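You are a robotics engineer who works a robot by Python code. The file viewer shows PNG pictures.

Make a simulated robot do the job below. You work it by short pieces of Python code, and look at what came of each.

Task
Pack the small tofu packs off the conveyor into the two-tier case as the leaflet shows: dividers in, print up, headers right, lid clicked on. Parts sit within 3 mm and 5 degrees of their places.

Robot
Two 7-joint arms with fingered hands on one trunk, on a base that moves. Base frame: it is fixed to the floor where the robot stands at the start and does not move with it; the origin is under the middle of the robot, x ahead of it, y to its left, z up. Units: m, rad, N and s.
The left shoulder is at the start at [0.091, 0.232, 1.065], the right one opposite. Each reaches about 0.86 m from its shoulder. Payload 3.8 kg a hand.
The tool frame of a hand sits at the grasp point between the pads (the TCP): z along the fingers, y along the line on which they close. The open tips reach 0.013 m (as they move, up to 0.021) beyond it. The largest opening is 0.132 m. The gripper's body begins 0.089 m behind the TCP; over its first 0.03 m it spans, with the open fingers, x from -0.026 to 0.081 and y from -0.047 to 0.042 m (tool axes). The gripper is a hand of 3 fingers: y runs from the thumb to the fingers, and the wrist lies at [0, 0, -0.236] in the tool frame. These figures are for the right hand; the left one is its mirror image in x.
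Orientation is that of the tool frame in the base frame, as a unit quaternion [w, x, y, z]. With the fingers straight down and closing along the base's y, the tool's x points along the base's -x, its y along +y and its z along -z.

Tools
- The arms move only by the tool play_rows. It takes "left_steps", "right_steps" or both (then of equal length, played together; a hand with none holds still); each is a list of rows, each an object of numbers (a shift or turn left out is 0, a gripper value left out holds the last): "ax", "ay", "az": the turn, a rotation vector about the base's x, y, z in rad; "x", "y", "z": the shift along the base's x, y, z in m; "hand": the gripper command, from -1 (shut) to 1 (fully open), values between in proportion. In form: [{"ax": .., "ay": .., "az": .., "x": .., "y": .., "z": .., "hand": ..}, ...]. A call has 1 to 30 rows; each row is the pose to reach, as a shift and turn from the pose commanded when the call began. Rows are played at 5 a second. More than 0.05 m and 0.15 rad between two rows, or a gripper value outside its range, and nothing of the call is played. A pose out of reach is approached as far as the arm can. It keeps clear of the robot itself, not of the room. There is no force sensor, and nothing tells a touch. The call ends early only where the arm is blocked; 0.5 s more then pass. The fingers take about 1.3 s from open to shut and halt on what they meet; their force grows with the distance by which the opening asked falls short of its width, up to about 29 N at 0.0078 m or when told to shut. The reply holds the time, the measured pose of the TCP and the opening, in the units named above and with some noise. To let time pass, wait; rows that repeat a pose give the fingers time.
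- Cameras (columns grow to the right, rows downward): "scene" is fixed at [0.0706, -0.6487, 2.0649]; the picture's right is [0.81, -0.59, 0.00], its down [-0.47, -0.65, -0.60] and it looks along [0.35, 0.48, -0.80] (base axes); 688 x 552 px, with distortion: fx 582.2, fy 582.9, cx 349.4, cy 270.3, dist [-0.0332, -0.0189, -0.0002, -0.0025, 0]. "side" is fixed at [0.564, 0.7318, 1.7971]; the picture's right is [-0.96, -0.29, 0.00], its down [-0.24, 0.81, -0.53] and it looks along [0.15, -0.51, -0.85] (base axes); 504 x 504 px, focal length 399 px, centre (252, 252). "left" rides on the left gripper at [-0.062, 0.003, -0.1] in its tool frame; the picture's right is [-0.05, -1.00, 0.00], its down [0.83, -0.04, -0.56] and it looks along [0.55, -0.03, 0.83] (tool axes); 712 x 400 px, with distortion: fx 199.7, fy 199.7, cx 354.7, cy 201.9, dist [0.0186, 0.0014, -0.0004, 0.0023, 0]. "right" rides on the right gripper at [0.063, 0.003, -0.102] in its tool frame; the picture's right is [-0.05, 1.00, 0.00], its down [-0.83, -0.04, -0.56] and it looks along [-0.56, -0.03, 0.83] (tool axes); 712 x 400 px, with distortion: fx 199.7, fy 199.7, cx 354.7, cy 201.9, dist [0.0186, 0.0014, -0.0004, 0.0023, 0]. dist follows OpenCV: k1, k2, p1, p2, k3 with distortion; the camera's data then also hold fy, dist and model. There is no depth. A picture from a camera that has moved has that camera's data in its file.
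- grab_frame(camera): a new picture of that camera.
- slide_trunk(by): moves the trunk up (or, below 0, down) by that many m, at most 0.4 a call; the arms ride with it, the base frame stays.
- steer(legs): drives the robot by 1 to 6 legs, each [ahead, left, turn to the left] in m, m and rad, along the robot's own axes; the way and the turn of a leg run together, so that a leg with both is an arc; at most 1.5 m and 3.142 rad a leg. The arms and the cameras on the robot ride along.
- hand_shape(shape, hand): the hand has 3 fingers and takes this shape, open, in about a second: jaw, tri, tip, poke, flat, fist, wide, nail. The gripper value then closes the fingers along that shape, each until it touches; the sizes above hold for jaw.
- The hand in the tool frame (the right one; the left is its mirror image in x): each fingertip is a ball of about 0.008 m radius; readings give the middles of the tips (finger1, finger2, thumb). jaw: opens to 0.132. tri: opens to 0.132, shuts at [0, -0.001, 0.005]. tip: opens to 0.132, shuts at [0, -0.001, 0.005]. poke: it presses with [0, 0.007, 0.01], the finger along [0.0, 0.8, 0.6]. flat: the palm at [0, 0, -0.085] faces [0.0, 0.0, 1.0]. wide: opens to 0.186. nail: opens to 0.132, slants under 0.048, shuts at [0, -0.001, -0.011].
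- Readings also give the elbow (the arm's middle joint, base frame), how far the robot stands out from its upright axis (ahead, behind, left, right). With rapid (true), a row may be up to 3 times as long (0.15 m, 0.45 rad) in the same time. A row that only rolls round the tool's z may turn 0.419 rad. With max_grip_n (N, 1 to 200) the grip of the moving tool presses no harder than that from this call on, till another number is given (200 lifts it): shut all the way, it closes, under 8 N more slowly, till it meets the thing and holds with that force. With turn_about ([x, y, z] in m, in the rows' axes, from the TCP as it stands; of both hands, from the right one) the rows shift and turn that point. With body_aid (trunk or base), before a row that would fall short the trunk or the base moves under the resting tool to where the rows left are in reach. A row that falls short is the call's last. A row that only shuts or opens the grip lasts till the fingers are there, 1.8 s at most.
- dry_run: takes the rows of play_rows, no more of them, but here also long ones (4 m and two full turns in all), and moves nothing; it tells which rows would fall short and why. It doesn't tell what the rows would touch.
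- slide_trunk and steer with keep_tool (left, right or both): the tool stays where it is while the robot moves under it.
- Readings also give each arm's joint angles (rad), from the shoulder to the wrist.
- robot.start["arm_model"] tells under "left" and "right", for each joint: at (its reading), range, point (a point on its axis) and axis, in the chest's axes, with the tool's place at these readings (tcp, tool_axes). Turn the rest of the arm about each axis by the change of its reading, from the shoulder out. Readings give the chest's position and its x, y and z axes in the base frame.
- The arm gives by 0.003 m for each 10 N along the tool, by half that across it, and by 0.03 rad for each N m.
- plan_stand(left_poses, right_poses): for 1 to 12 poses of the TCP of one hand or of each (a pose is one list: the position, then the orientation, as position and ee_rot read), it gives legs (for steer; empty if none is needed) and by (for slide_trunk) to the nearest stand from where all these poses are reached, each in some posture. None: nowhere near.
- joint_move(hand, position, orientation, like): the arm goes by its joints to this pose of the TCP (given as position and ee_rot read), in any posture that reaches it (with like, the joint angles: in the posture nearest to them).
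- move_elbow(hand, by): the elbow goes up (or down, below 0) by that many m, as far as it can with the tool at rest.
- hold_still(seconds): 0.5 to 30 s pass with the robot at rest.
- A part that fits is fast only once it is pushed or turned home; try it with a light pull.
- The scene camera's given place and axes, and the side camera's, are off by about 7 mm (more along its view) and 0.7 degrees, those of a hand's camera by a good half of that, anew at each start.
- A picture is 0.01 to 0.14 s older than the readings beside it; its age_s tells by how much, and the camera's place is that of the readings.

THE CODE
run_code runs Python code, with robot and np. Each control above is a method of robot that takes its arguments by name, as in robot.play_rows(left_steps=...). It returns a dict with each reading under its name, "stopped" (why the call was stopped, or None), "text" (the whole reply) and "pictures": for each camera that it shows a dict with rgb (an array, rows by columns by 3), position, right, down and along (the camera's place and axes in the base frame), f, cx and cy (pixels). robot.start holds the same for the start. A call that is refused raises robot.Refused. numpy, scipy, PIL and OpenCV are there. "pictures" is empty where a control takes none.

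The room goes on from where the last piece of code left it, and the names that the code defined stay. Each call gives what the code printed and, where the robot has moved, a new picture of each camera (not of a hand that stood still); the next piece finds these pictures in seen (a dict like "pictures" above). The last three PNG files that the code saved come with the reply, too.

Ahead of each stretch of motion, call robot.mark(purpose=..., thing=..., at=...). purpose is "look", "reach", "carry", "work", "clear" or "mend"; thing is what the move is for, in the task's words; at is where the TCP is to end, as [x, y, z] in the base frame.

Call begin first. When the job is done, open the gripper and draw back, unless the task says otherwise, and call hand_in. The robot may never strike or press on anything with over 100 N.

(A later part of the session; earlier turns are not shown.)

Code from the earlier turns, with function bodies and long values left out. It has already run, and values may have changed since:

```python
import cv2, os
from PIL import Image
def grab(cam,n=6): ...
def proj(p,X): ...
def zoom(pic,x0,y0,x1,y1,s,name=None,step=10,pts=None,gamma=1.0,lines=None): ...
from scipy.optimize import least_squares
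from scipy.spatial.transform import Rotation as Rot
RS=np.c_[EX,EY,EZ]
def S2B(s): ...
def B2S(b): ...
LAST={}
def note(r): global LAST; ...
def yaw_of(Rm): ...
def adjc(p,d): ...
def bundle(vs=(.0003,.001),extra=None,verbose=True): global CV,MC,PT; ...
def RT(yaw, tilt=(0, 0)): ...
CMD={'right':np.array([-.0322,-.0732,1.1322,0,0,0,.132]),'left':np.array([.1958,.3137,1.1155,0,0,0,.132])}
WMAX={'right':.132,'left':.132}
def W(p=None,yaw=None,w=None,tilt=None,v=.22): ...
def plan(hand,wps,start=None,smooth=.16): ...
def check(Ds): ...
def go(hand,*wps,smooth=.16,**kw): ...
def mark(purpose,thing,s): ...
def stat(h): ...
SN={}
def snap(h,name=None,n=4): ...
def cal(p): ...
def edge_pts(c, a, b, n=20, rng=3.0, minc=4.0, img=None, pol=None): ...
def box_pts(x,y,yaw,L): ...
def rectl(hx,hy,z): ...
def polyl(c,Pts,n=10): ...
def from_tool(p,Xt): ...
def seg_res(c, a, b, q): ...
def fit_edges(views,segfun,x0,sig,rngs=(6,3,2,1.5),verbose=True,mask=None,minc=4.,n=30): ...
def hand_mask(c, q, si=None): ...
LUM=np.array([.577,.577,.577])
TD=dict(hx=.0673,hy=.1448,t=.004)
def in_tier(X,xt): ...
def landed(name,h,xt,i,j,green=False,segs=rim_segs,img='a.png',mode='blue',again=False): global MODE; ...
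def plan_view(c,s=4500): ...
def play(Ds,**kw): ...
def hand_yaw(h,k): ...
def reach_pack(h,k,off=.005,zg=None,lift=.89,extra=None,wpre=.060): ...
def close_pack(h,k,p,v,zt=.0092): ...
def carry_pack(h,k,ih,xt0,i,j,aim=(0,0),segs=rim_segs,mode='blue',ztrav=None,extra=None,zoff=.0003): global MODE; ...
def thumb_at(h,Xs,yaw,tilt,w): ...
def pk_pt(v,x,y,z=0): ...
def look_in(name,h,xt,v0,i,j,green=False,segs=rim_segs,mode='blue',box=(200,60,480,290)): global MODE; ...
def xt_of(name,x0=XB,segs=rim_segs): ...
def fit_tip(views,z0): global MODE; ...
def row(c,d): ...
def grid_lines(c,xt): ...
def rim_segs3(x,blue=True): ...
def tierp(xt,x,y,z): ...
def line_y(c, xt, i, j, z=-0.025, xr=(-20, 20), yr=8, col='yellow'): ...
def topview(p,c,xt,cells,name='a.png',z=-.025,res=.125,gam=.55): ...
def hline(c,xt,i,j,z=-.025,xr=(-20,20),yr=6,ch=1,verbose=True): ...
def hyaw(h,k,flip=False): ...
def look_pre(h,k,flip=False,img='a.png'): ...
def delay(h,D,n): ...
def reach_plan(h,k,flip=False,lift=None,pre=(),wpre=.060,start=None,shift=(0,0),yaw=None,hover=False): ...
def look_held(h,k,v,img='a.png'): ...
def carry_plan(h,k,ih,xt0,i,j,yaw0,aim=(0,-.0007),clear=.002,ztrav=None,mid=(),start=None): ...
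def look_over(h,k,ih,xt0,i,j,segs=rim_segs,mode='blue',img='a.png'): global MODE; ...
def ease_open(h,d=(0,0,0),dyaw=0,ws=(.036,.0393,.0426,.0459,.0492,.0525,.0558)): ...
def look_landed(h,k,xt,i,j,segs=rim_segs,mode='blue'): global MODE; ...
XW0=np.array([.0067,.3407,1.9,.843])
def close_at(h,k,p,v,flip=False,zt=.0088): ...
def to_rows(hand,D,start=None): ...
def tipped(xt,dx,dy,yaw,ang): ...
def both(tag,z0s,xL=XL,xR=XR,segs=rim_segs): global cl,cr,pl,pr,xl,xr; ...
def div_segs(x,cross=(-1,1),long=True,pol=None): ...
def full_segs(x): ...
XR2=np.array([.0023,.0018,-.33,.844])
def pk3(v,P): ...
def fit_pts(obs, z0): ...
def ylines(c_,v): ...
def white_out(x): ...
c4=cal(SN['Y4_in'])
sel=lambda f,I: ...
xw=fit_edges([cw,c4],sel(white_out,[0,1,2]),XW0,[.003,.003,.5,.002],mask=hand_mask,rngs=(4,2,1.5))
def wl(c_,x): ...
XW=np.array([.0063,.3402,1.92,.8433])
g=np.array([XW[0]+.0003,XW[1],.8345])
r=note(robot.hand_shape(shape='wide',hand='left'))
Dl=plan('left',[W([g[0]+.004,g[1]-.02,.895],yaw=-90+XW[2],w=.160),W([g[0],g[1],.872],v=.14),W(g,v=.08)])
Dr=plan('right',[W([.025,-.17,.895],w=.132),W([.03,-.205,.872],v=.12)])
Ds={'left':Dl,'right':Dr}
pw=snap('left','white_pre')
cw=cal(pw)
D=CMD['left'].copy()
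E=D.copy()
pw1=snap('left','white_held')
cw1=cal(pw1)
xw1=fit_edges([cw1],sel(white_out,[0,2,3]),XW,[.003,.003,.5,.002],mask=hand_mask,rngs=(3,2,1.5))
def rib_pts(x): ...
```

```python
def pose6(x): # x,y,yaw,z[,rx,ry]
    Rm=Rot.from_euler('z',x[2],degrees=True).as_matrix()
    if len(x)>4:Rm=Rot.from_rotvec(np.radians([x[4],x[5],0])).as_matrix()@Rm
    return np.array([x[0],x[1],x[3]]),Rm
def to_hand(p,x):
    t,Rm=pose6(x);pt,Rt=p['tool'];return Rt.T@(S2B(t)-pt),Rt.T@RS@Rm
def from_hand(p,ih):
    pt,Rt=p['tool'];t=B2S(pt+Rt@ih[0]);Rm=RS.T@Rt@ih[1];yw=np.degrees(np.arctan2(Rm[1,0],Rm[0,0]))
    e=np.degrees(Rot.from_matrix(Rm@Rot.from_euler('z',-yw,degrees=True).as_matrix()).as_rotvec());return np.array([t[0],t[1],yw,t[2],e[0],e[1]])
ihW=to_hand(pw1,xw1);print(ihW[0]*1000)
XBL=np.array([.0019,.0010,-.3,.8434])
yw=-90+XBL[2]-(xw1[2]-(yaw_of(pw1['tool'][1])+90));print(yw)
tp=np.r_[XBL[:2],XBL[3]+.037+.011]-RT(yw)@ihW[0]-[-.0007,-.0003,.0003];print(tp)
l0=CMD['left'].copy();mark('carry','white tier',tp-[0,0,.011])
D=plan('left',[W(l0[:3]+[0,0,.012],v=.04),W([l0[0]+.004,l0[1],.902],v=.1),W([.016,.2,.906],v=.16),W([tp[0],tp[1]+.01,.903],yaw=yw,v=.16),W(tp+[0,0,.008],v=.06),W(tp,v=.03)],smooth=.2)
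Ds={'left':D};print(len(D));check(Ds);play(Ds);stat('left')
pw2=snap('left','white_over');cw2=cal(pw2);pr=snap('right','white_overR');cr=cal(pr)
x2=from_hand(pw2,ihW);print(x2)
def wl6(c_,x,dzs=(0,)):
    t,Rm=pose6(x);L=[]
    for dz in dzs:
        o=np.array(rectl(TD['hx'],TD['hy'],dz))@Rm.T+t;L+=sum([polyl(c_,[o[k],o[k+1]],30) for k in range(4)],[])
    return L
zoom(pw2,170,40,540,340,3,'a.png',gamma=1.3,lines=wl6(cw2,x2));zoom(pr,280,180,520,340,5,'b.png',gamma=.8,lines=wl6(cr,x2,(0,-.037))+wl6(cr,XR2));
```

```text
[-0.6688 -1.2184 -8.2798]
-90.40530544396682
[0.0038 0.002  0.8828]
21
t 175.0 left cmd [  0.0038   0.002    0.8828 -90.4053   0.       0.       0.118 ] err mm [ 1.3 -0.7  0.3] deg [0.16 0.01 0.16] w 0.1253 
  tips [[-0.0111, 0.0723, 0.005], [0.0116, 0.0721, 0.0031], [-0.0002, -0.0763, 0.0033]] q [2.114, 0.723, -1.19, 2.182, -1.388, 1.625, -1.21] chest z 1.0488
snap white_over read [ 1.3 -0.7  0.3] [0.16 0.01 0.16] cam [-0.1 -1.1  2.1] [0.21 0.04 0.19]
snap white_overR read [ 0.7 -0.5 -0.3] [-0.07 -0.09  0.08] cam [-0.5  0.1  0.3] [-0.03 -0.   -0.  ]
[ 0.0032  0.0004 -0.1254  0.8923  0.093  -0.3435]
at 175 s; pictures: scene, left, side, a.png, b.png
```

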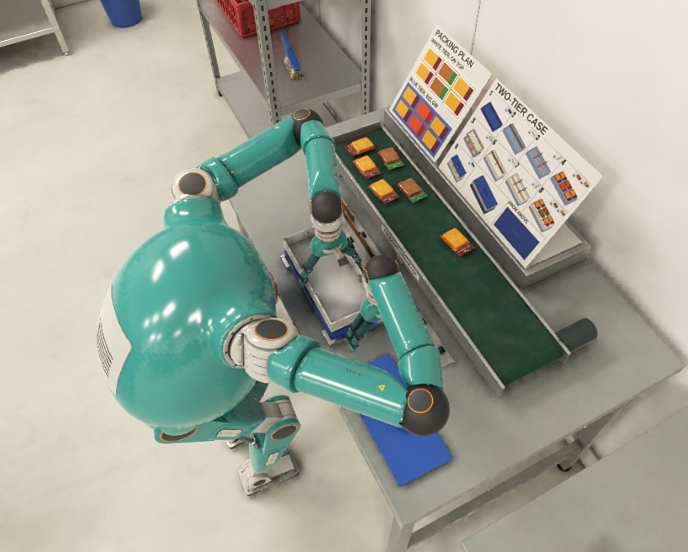

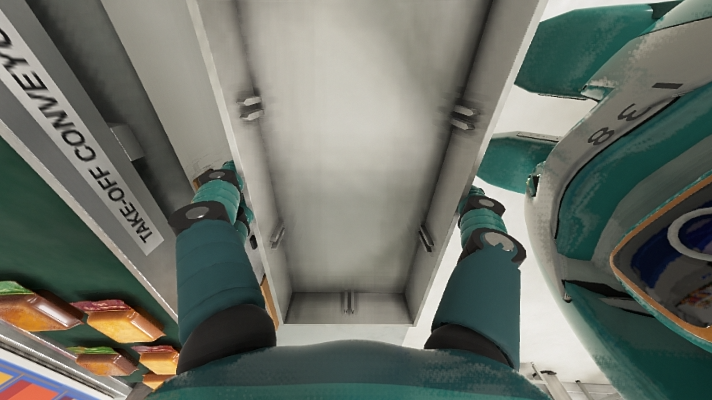

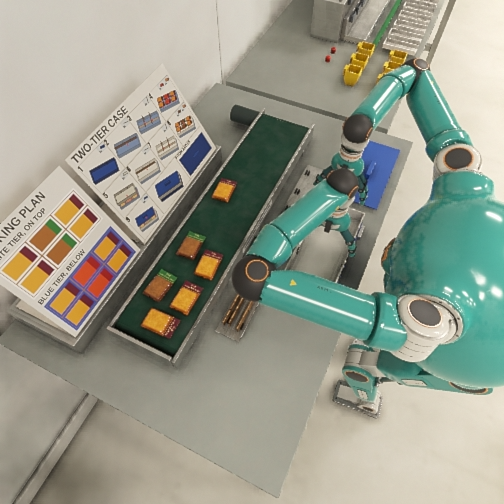

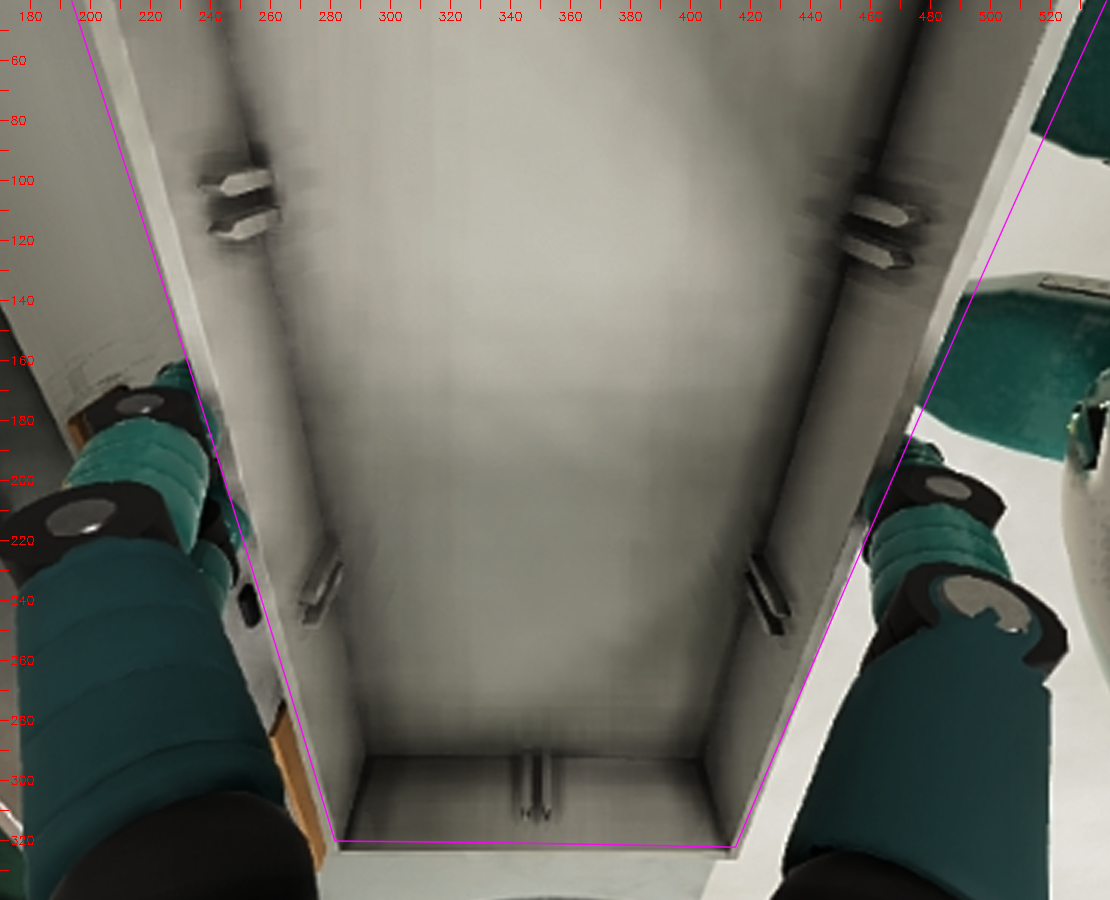

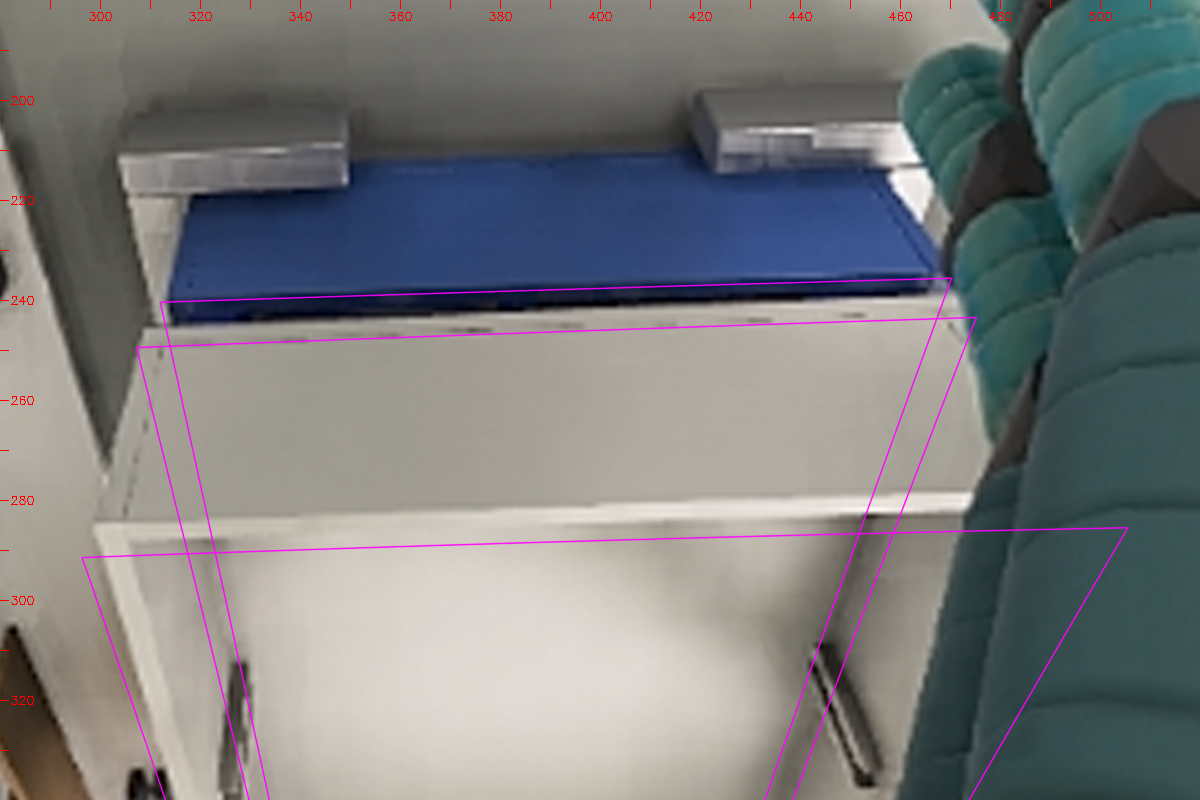

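```python
def tier6(x,P): t,Rm=pose6(x);return np.array(P,float)@Rm.T+t
hx,hy=TD['hx'],TD['hy']
def fit6(items,x0,sig,rngs=(4,2.5,1.5,1.5),pts=(),verbose=True):
    # items: (camera, a, b, polarity) with a,b in the part's frame
    x0=np.array(x0,float);x=x0.copy();sig=np.array(sig,float)
    for rg in rngs:
        obs=[]
        for n_,(c_,a,b,pol) in enumerate(items):
            A,B=tier6(x,[a,b]);q,T,N=edge_pts(c_,A,B,n=40,rng=rg,pol=pol,minc=3.)
            if len(q):q=q[hand_mask(c_,q)]
            if len(q)>2:obs.append((n_,c_,a,b,q))
        def res(z):
            xx=x0+z*sig
            return np.concatenate([seg_res(c_,*tier6(xx,[a,b]),q)/.3 for n_,c_,a,b,q in obs]+[((proj(c_,S2B(tier6(xx,[P])))[0]-q)/.12) for c_,P,q in pts]+[z])
        so=least_squares(res,(x-x0)/sig,loss='cauchy' if rg<4 else 'soft_l1');x=x0+so.x*sig
    if verbose:print('  segs',[(n_,len(q),round(float(np.median(seg_res(c_,*tier6(x,[a,b]),q))),2)) for n_,c_,a,b,q in obs])
    return x
FAR=([hx,.14,0],[hx,-.14,0]);NEAR=([-hx,-.14,0],[-hx,.14,0]);LEFT=([-hx,hy,0],[hx,hy,0]);RIGHT=([hx,-hy,0],[-hx,-hy,0])
x0=x2+[0,-.0005,0,0,2.0,0]
itL=[(cw2,*FAR,None),(cw2,*NEAR,None),(cw2,[-hx+.004,hy-.004,0],[hx-.004,hy-.004,0],None)]
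itR=[(cr,*FAR,None),(cr,*RIGHT,None),(cr,[hx,-hy,-.037],[-hx,-hy,-.037],None),(cr,[hx,-hy,-.036],[hx,-hy,-.001],None),(cr,*LEFT,None)]
S6=[.003,.003,1,.003,2,1]
xa=fit6(itL,x0,S6);print('left only',xa);xb=fit6(itR,x0,S6);print('right only',xb);x6=fit6(itL+itR,x0,S6);print('both',x6)
zoom(pw2,170,40,540,340,3,'a.png',gamma=1.3,lines=wl6(cw2,x6),pts=proj(cw2,S2B(tier6(x6,[[sx*.0635,y,-.0083] for sx in(-1,1) for y in(-.0475,.0475)]))));zoom(pr,280,180,520,400,5,'b.png',gamma=.8,lines=wl6(cr,x6,(0,-.037))+wl6(cr,XR2));
```

```text
segs [(0, 25, 0.0), (1, 22, -0.01), (2, 40, 0.0)]
left only [ 0.0033  0.0004 -0.2147  0.8916  2.1112 -1.1371]
  segs [(0, 11, 0.0), (1, 33, 0.01), (2, 38, 0.0), (3, 37, 0.0)]
right only [ 0.0021 -0.0019 -0.1888  0.8933  1.9357 -0.8103]
  segs [(0, 25, 0.17), (1, 19, 0.22), (2, 40, -0.09), (3, 11, 0.0), (4, 34, 0.26), (5, 38, -0.26), (6, 38, 0.0)]
both [ 0.003  -0.0003 -0.3841  0.8921  1.9909 -1.1582]
at 175 s; pictures: a.png, b.png
```

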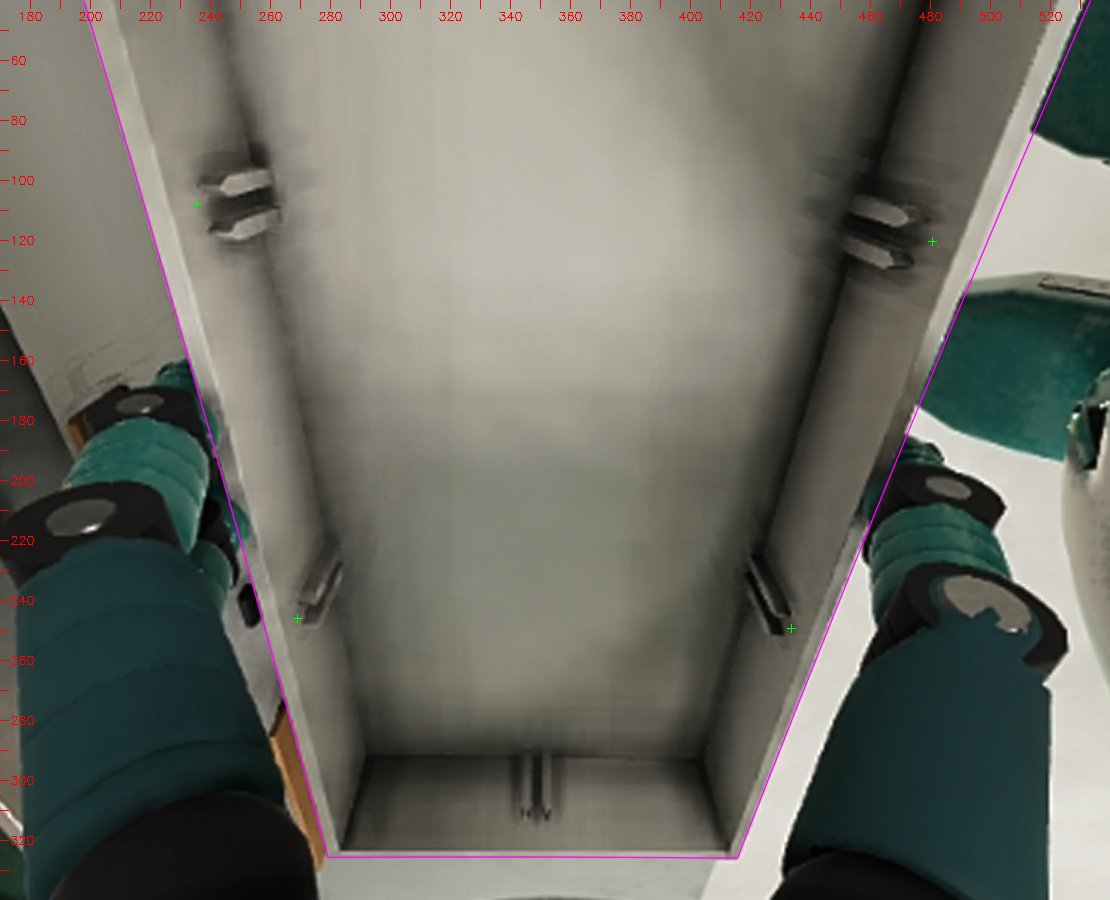

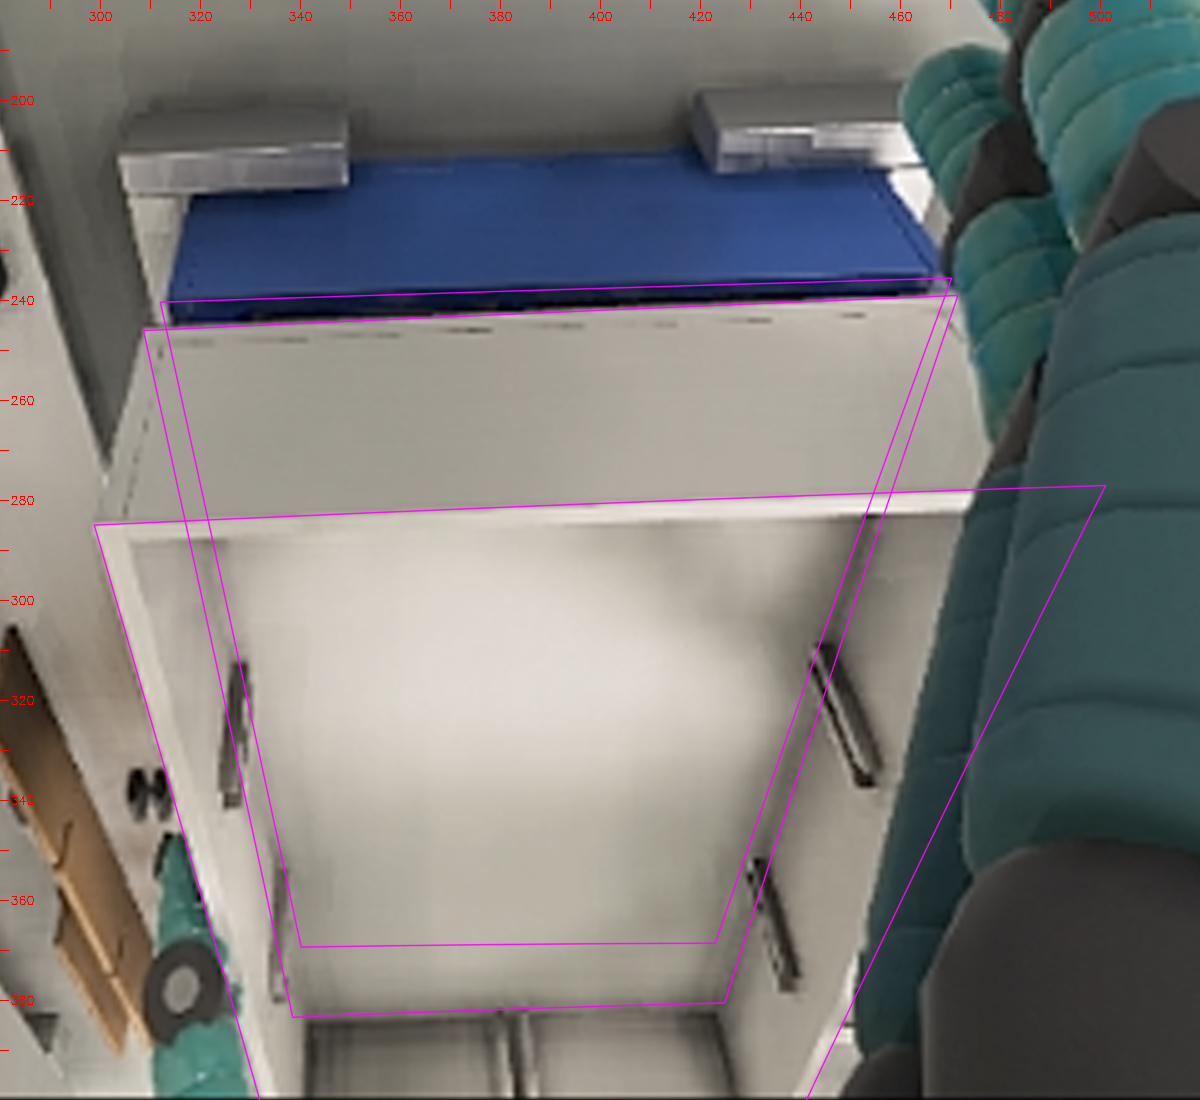

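```python
def blue_in_right(cr,x0):
    it=[(cr,[hx-.006,-hy,0],[-hx+.006,-hy,0],None),(cr,[hx,-hy,-.026],[hx,-hy,-.001],None),(cr,[-hx,-hy,-.022],[-hx,-hy,-.001],None),(cr,[.03,-hy,-.037],[-.03,-hy,-.037],None)]
    return fit6(it,np.r_[x0,0,0],[.003,.003,.1,.001,.01,.01],rngs=(2.5,1.5,1.5))
xb_=blue_in_right(cr,[.0012,.0015,-.3,.8438]);print('blue',xb_)
xr6=fit6(itR,xa,[.003,.003,.15,.001,.15,1]);print('white',xr6)
for nm,x_ in(('white foot, right end',xr6),):print(nm,in_tier(tier6(x_,[[0,-hy,-.040],[0,0,-.040],[0,hy,-.040]]),xb_).round(1))
a=zoom(pr,295,205,345,260,14,gamma=.6,lines=wl6(cr,xb_,(0,-.037))+wl6(cr,xr6,(-.037,)));b=zoom(pr,435,205,485,260,14,gamma=.6,lines=wl6(cr,xb_,(0,-.037))+wl6(cr,xr6,(-.037,)))
Image.fromarray(np.hstack([a,b])).save('a.png')
```

```text
segs [(0, 40, 0.1), (1, 40, -0.0), (2, 27, 0.01), (3, 40, -0.39)]
blue [ 0.0015  0.0012 -0.2929  0.8433 -0.0015 -0.0007]
  segs [(0, 11, 0.08), (1, 33, 0.01), (2, 38, -0.01), (3, 37, 0.0)]
white [ 0.0021 -0.0021 -0.2104  0.8936  2.021  -0.829 ]
white foot, right end [[   1.5 -146.6    5.2]
 [   1.2   -1.9   10.3]
 [   1.   142.8   15.4]]
at 175 s; pictures: a.png
```

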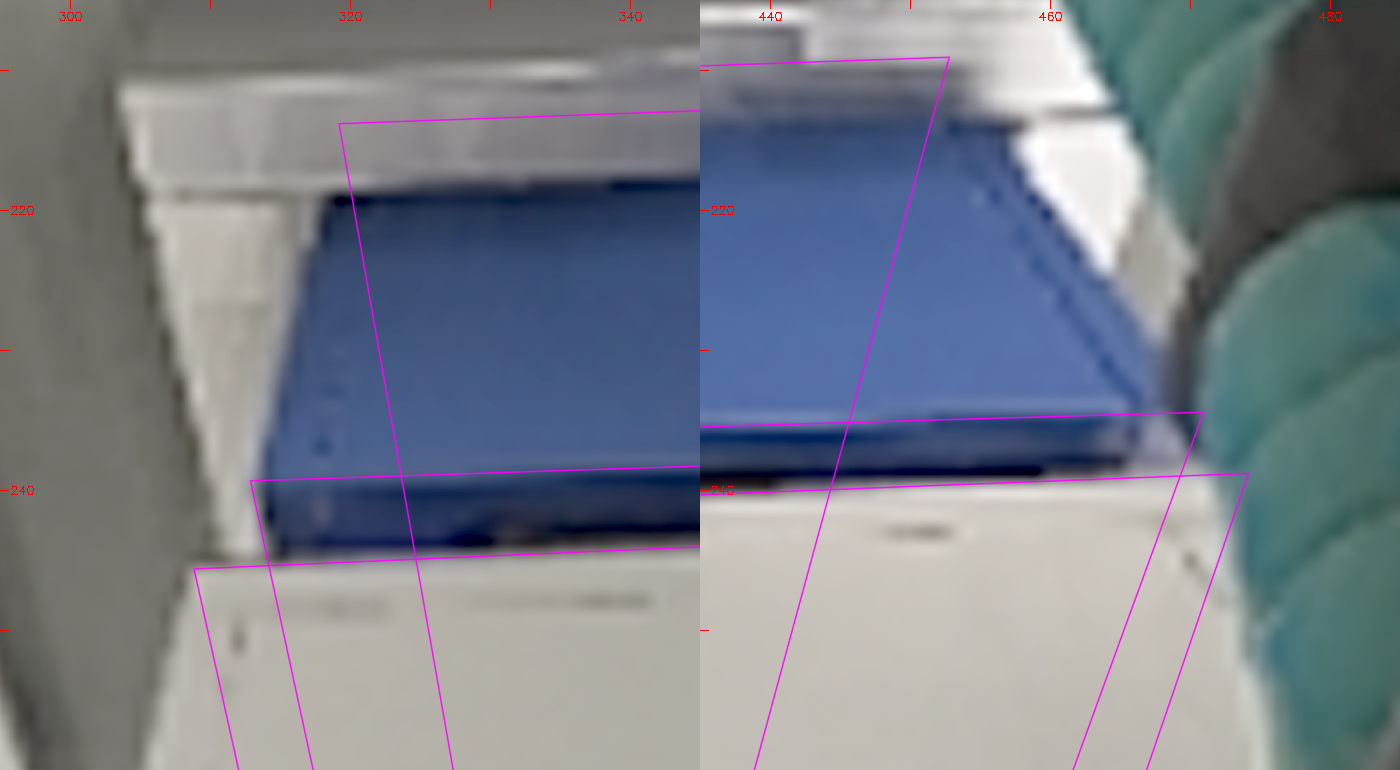

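```python
l0=CMD['left'].copy()
go('left',W(l0[:3]+[-.0012,.0008,-.002],tilt=(-2.0,1.0),v=.01),smooth=.08);stat('left')
def white_state(tag,x0):
    global pw2,cw2,pr,cr
    pw2=snap('left','white'+tag);cw2=cal(pw2);pr=snap('right','whiteR'+tag);cr=cal(pr)
    itL=[(cw2,*FAR,None),(cw2,*NEAR,None),(cw2,[-hx+.004,hy-.004,0],[hx-.004,hy-.004,0],None)]
    itR=[(cr,*FAR,None),(cr,*RIGHT,None),(cr,[hx,-hy,-.037],[-hx,-hy,-.037],None),(cr,[hx,-hy,-.036],[hx,-hy,-.001],None)]
    xa=fit6(itL,x0,S6);print('left only',xa);x6=fit6(itL+itR,xa,S6);print('both',x6)
    xb_=blue_in_right(cr,[.0015,.0012,-.3,.8434]);print('blue',xb_)
    xr6=fit6(itR,x6,[.003,.003,.15,.0002,.1,1]);print('right only',xr6)
    print('foot ends over blue rim, right camera',in_tier(tier6(xr6,[[0,-hy,-.043],[0,0,-.043],[0,hy,-.043]]),xb_).round(1))
    print('foot ends, left camera',in_tier(tier6(xa,[[0,-hy,-.043],[0,0,-.043],[0,hy,-.043]]),XBL).round(1))
    zoom(pw2,170,40,540,340,3,'a.png',gamma=1.3,lines=wl6(cw2,xa),pts=proj(cw2,S2B(tier6(xa,[[sx*.0635,y,-.0083] for sx in(-1,1) for y in(-.0475,.0475)]))));zoom(pr,290,190,490,300,6.5,'b.png',gamma=.7,lines=wl6(cr,xr6,(0,-.037))+wl6(cr,xb_));return xa,x6,xr6,xb_
xa,x6,xr6,xb_=white_state('_lev',[.0017,.0010,-.25,.8897,0,0])
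```

```text
t 175.9 left cmd [  0.0026   0.0028   0.8808 -90.4053  -2.       1.       0.118 ] err mm [ 1.9  0.4 -0.1] deg [ 0.12  0.16 -0.09] w 0.1254 
  tips [[-0.0111, 0.0723, 0.005], [0.0116, 0.0721, 0.0031], [-0.0002, -0.0763, 0.0033]] q [2.086, 0.75, -1.175, 2.201, -1.391, 1.599, -1.223] chest z 1.0488
snap white_lev read [ 1.9  0.4 -0.1] [ 0.12  0.16 -0.09] cam [ 0.9 -0.5 -0.2] [0.16 0.05 0.16]
snap whiteR_lev read [ 0.7 -0.7 -0.3] [-0.07 -0.09  0.08] cam [-0.5  0.   0.3] [-0.03 -0.01 -0.02]
  segs [(0, 24, 0.01), (1, 21, 0.0), (2, 39, -0.0)]
left only [ 0.003   0.0024 -0.3642  0.8883  0.3576 -0.0871]
  segs [(0, 22, 0.22), (1, 14, 0.5), (2, 39, -0.07), (3, 9, 0.08), (4, 33, 0.09), (5, 37, -0.17), (6, 40, -0.01)]
both [ 0.002   0.0011 -0.8494  0.8894  0.145  -0.3138]
  segs [(0, 40, 0.11), (1, 40, -0.0), (2, 27, -0.0), (3, 40, -0.39)]
blue [ 0.0015  0.0011 -0.3117  0.8433 -0.0017 -0.0005]
  segs [(0, 10, -0.08), (1, 33, 0.0), (2, 37, -0.01), (3, 40, -0.0)]
right only [ 0.0009  0.0005 -0.3747  0.8895 -0.0294  0.0796]
foot ends over blue rim, right camera [[  -0.9 -145.4    3.2]
 [  -0.7   -0.6    3.2]
 [  -0.6  144.2    3.1]]
foot ends, left camera [[   1.  -143.1    1. ]
 [   1.2    1.7    1.9]
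 [   1.3  146.5    2.8]]
at 176 s; pictures: scene, side, a.png, b.png
```

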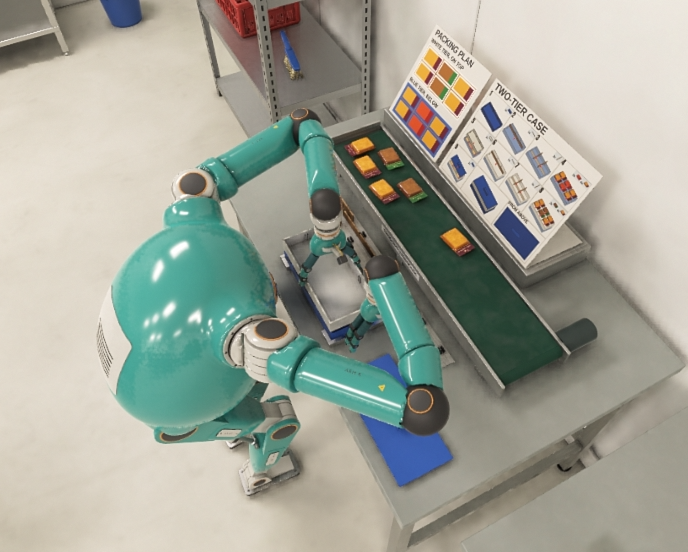

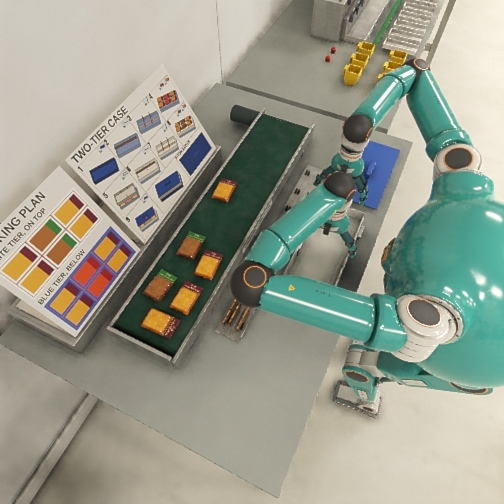

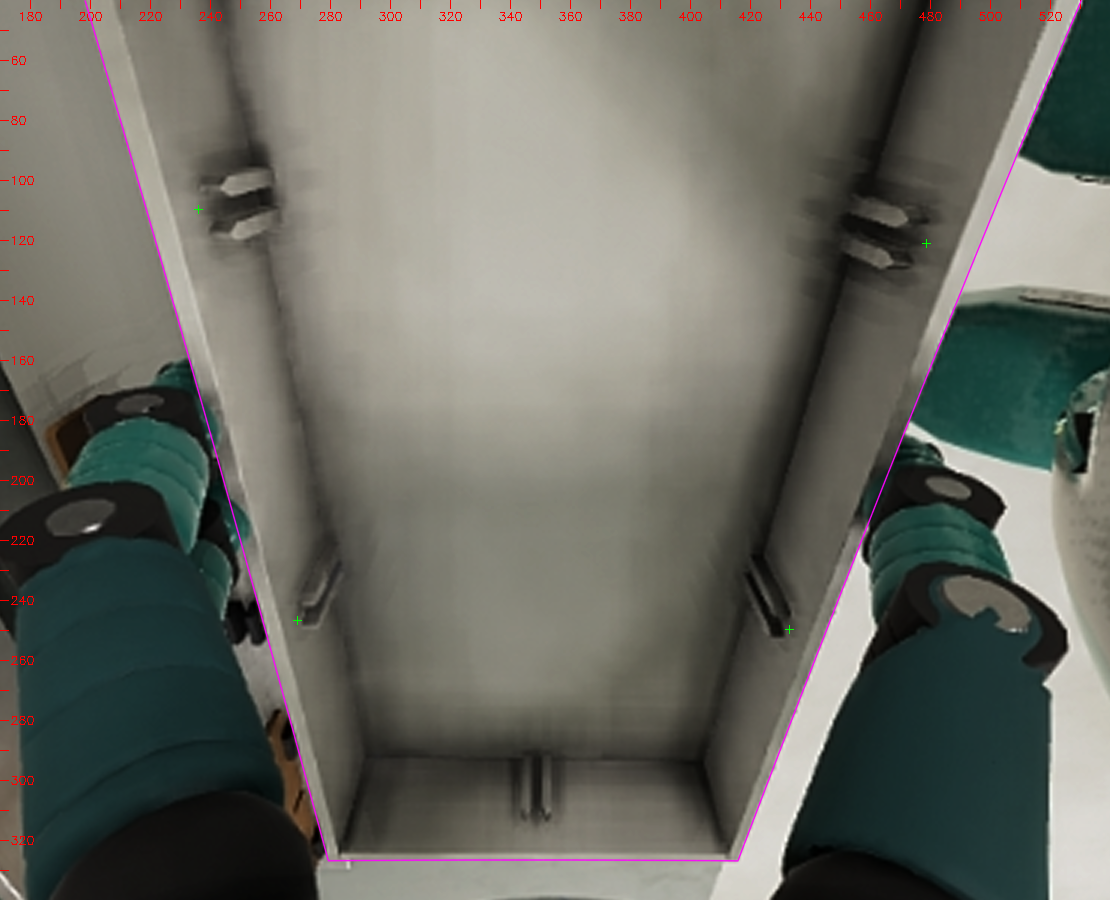

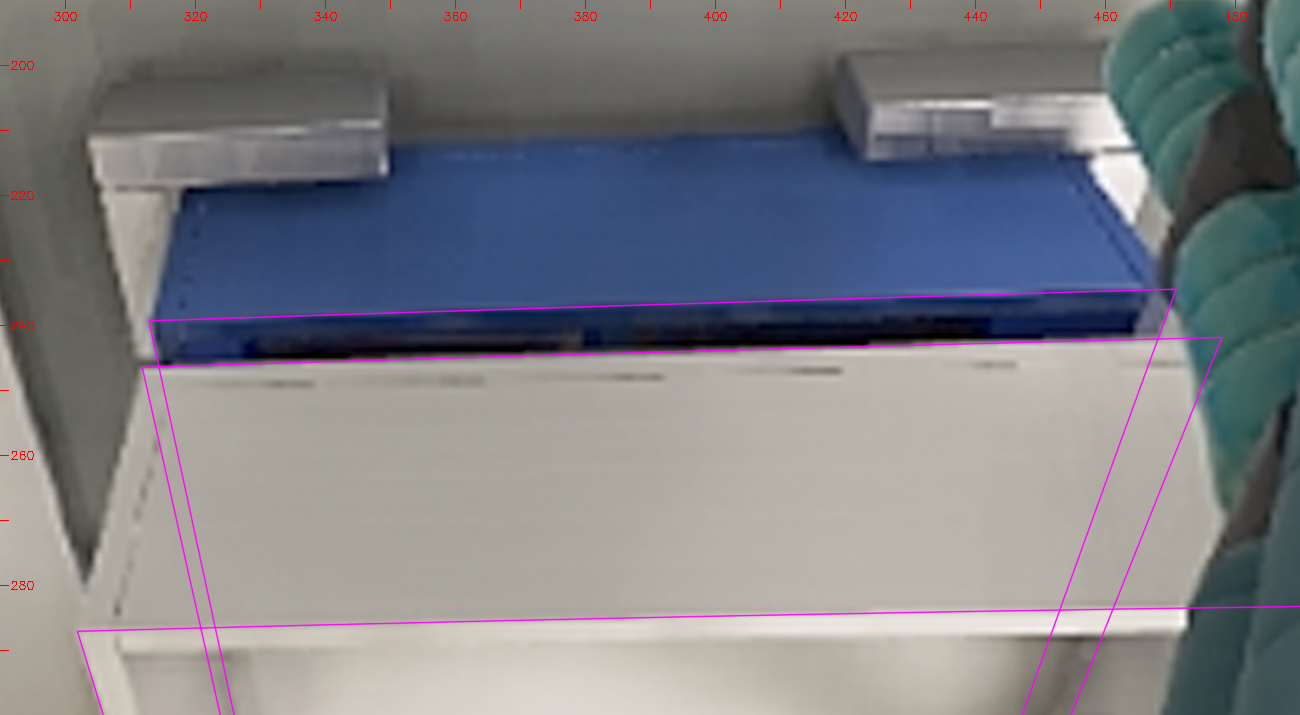

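```python
l0=CMD['left'].copy()
go('left',W(l0[:3]+[.0004,0,-.0015],v=.008),W(l0[:3]+[.0004,0,-.0098],v=.011),smooth=.08);stat('left')
xa,x6,xr6,xb_=white_state('_down',[.0017,.0012,-.33,.8806,0,0])
```

```text
t 177.4 left cmd [  0.003    0.0028   0.871  -90.4053  -2.       1.       0.118 ] err mm [ 0.1 -1.2  1.9] deg [ 0.06 -0.09  0.  ] w 0.1259 
  tips [[-0.0122, 0.0737, 0.0048], [0.0116, 0.0721, 0.0031], [-0.0003, -0.075, 0.0022]] q [2.072, 0.745, -1.187, 2.206, -1.414, 1.59, -1.22] chest z 1.0488
snap white_down read [ 0.1 -1.2  1.9] [ 0.06 -0.09  0.  ] cam [-0.9 -1.9  3.5] [ 0.17 -0.05  0.04]
snap whiteR_down read [ 0.6 -0.6 -0.3] [-0.07 -0.09  0.08] cam [-0.8 -0.   0.3] [-0.02 -0.02 -0.01]
  segs [(0, 19, -0.01), (1, 21, 0.01), (2, 40, 0.0)]
left only [ 0.0016  0.0077  0.3437  0.8802 -0.9132  0.1065]
  segs [(0, 19, 0.0), (1, 18, 0.02), (2, 40, -0.01), (3, 12, 0.49), (4, 34, -0.02), (5, 17, 0.15), (6, 38, 0.09)]
both [ 0.002   0.0067  0.5868  0.8796 -0.4965  0.315 ]
  segs [(0, 40, 0.0), (1, 40, -0.0), (2, 26, 0.0), (3, 35, -1.08)]
blue [ 0.0013  0.0014 -0.1747  0.8444 -0.0007 -0.001 ]
  segs [(0, 14, -0.02), (1, 34, 0.0), (2, 38, 0.0), (3, 40, -0.0)]
right only [ 0.0009  0.0015  0.2543  0.8796 -0.9406  0.3201]
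foot ends over blue rim, right camera [[   0.4 -145.4   -5.4]
 [  -0.7   -0.6   -7.8]
 [  -1.8  144.1  -10.2]]
foot ends, left camera [[   1.2 -138.8   -3.9]
 [  -0.4    6.    -6.2]
 [  -2.1  150.8   -8.5]]
at 178 s; pictures: scene, left, side, a.png, b.png
```

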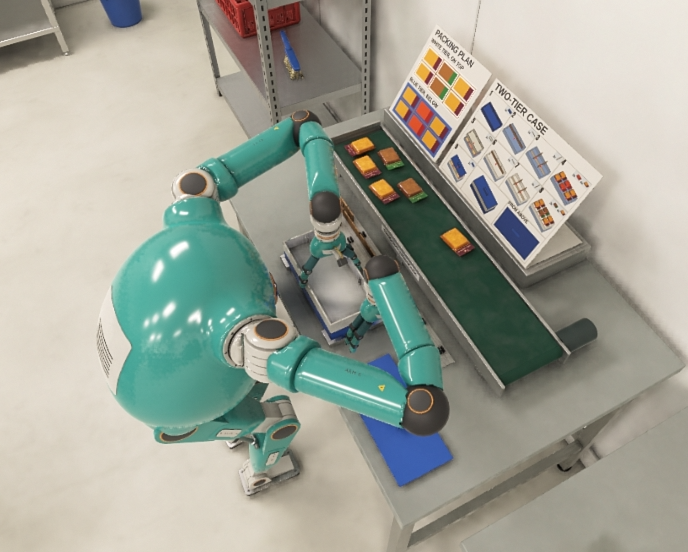

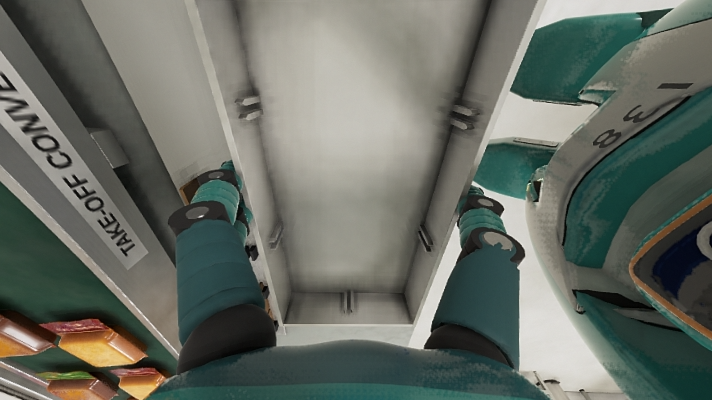

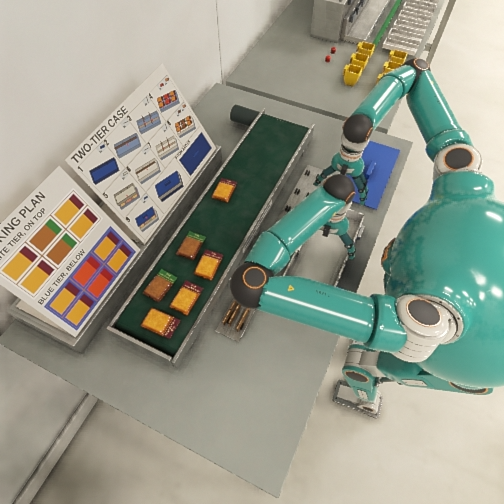

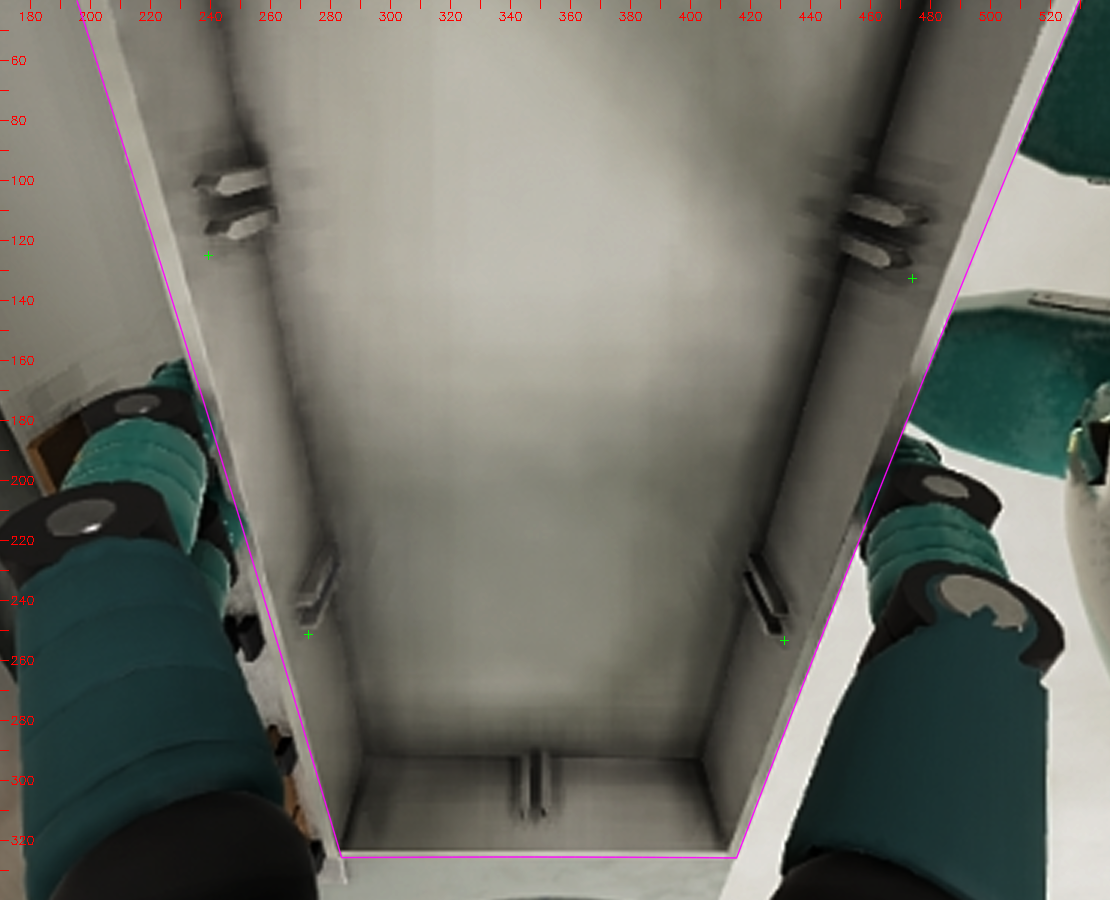

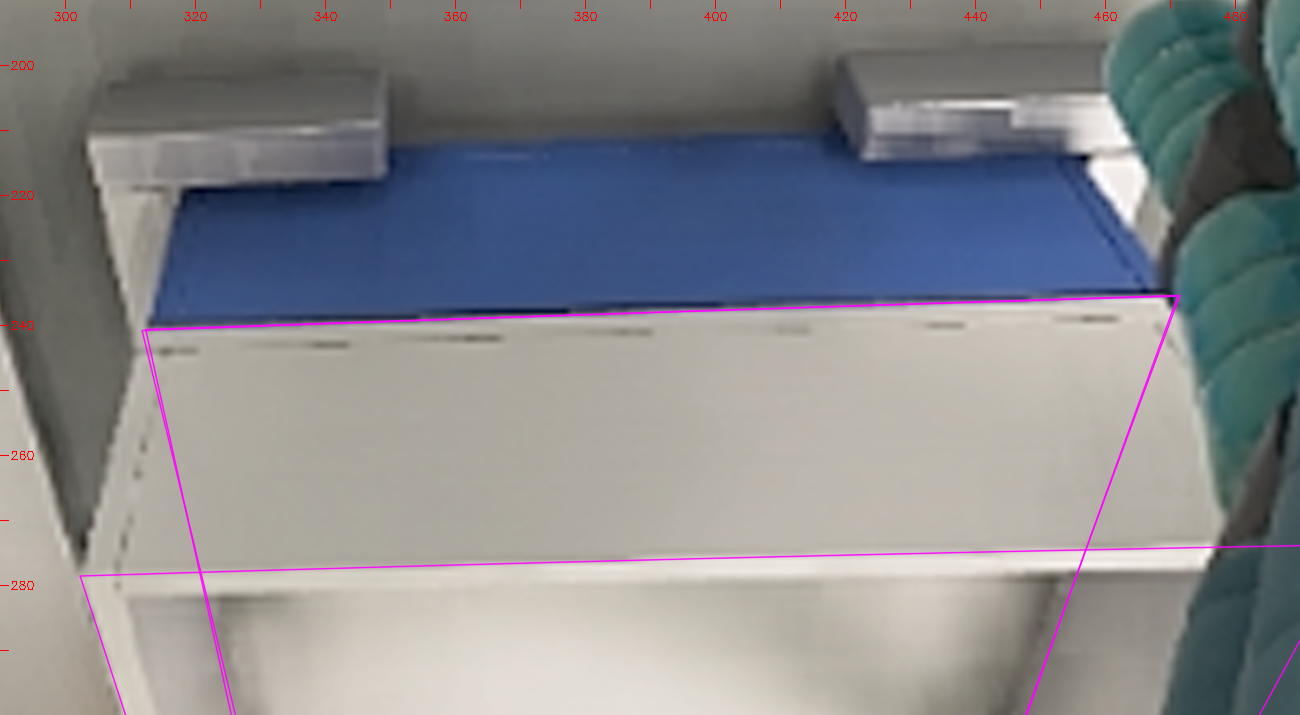

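```python
def track(pa,pb,uv,r=9,s=8):
    A=pa['rgb'].astype(np.float32).mean(2);B=pb['rgb'].astype(np.float32).mean(2);u,v=int(round(uv[0])),int(round(uv[1]))
    hp=lambda I:I-cv2.GaussianBlur(I,(0,0),3)
    T=cv2.resize(hp(A)[v-r:v+r+1,u-r:u+r+1],None,fx=5,fy=5,interpolation=cv2.INTER_CUBIC);I=cv2.resize(hp(B)[v-r-s:v+r+s+1,u-r-s:u+r+s+1],None,fx=5,fy=5,interpolation=cv2.INTER_CUBIC)
    M=cv2.matchTemplate(I,T,cv2.TM_CCOEFF_NORMED);k=np.unravel_index(M.argmax(),M.shape);return np.array(uv)+np.array([k[1],k[0]])/5-s,M.max()
RP=[[.062,-.0475,-.021],[-.062,-.0475,-.021],[-.062,.0475,-.021],[0,.1395,-.021]]
uv0=proj(cw1,S2B(tier6(xw1,RP)));pts=[]
for P,u in zip(RP,uv0):
    q,sc=track(pw1,pw2,u,r=13);print(u.round(1),q.round(1),round(float(sc),2));pts.append((cw2,P,q))
itL=[(cw2,*NEAR,None),(cw2,[-hx+.004,hy-.004,0],[hx-.004,hy-.004,0],None)]
xa=fit6(itL,[.0017,.0005,-.3,.8815,0,0],S6,rngs=(2,1.5,1.5),pts=pts);print(xa)
print('foot ends, left camera',in_tier(tier6(xa,[[0,-hy,-.043],[0,0,-.043],[0,hy,-.043]]),XBL).round(1))
zoom(pw2,170,40,540,340,3,'a.png',gamma=1.3,lines=wl6(cw2,xa))
ps=adjc(grab('side'),MC['side']);pc=adjc(grab('scene'),MC['scene'])
XS=np.array([.002,.0012,-.3,.8804])
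zoom(ps,265,200,385,325,8,'b.png',gamma=.8,lines=wl6(ps,XS));zoom(pc,270,215,400,350,8,'c.png',gamma=.8,lines=wl6(pc,XS));
```

```text
[248.3 105.9] [248.1 106.3] 0.89
[468.2 116.4] [464.  116.4] 0.87
[426.6 237.5] [425.6 238.1] 0.92
[349.3 298. ] [348.5 302. ] 0.92
  segs [(0, 21, 0.07), (1, 40, -0.0)]
[ 0.0021  0.0005 -0.321   0.8815  0.0219 -0.2447]
foot ends, left camera [[   0.3 -145.2   -5. ]
 [   0.3   -0.4   -4.9]
 [   0.4  144.4   -4.9]]
at 178 s; pictures: a.png, b.png, c.png
```

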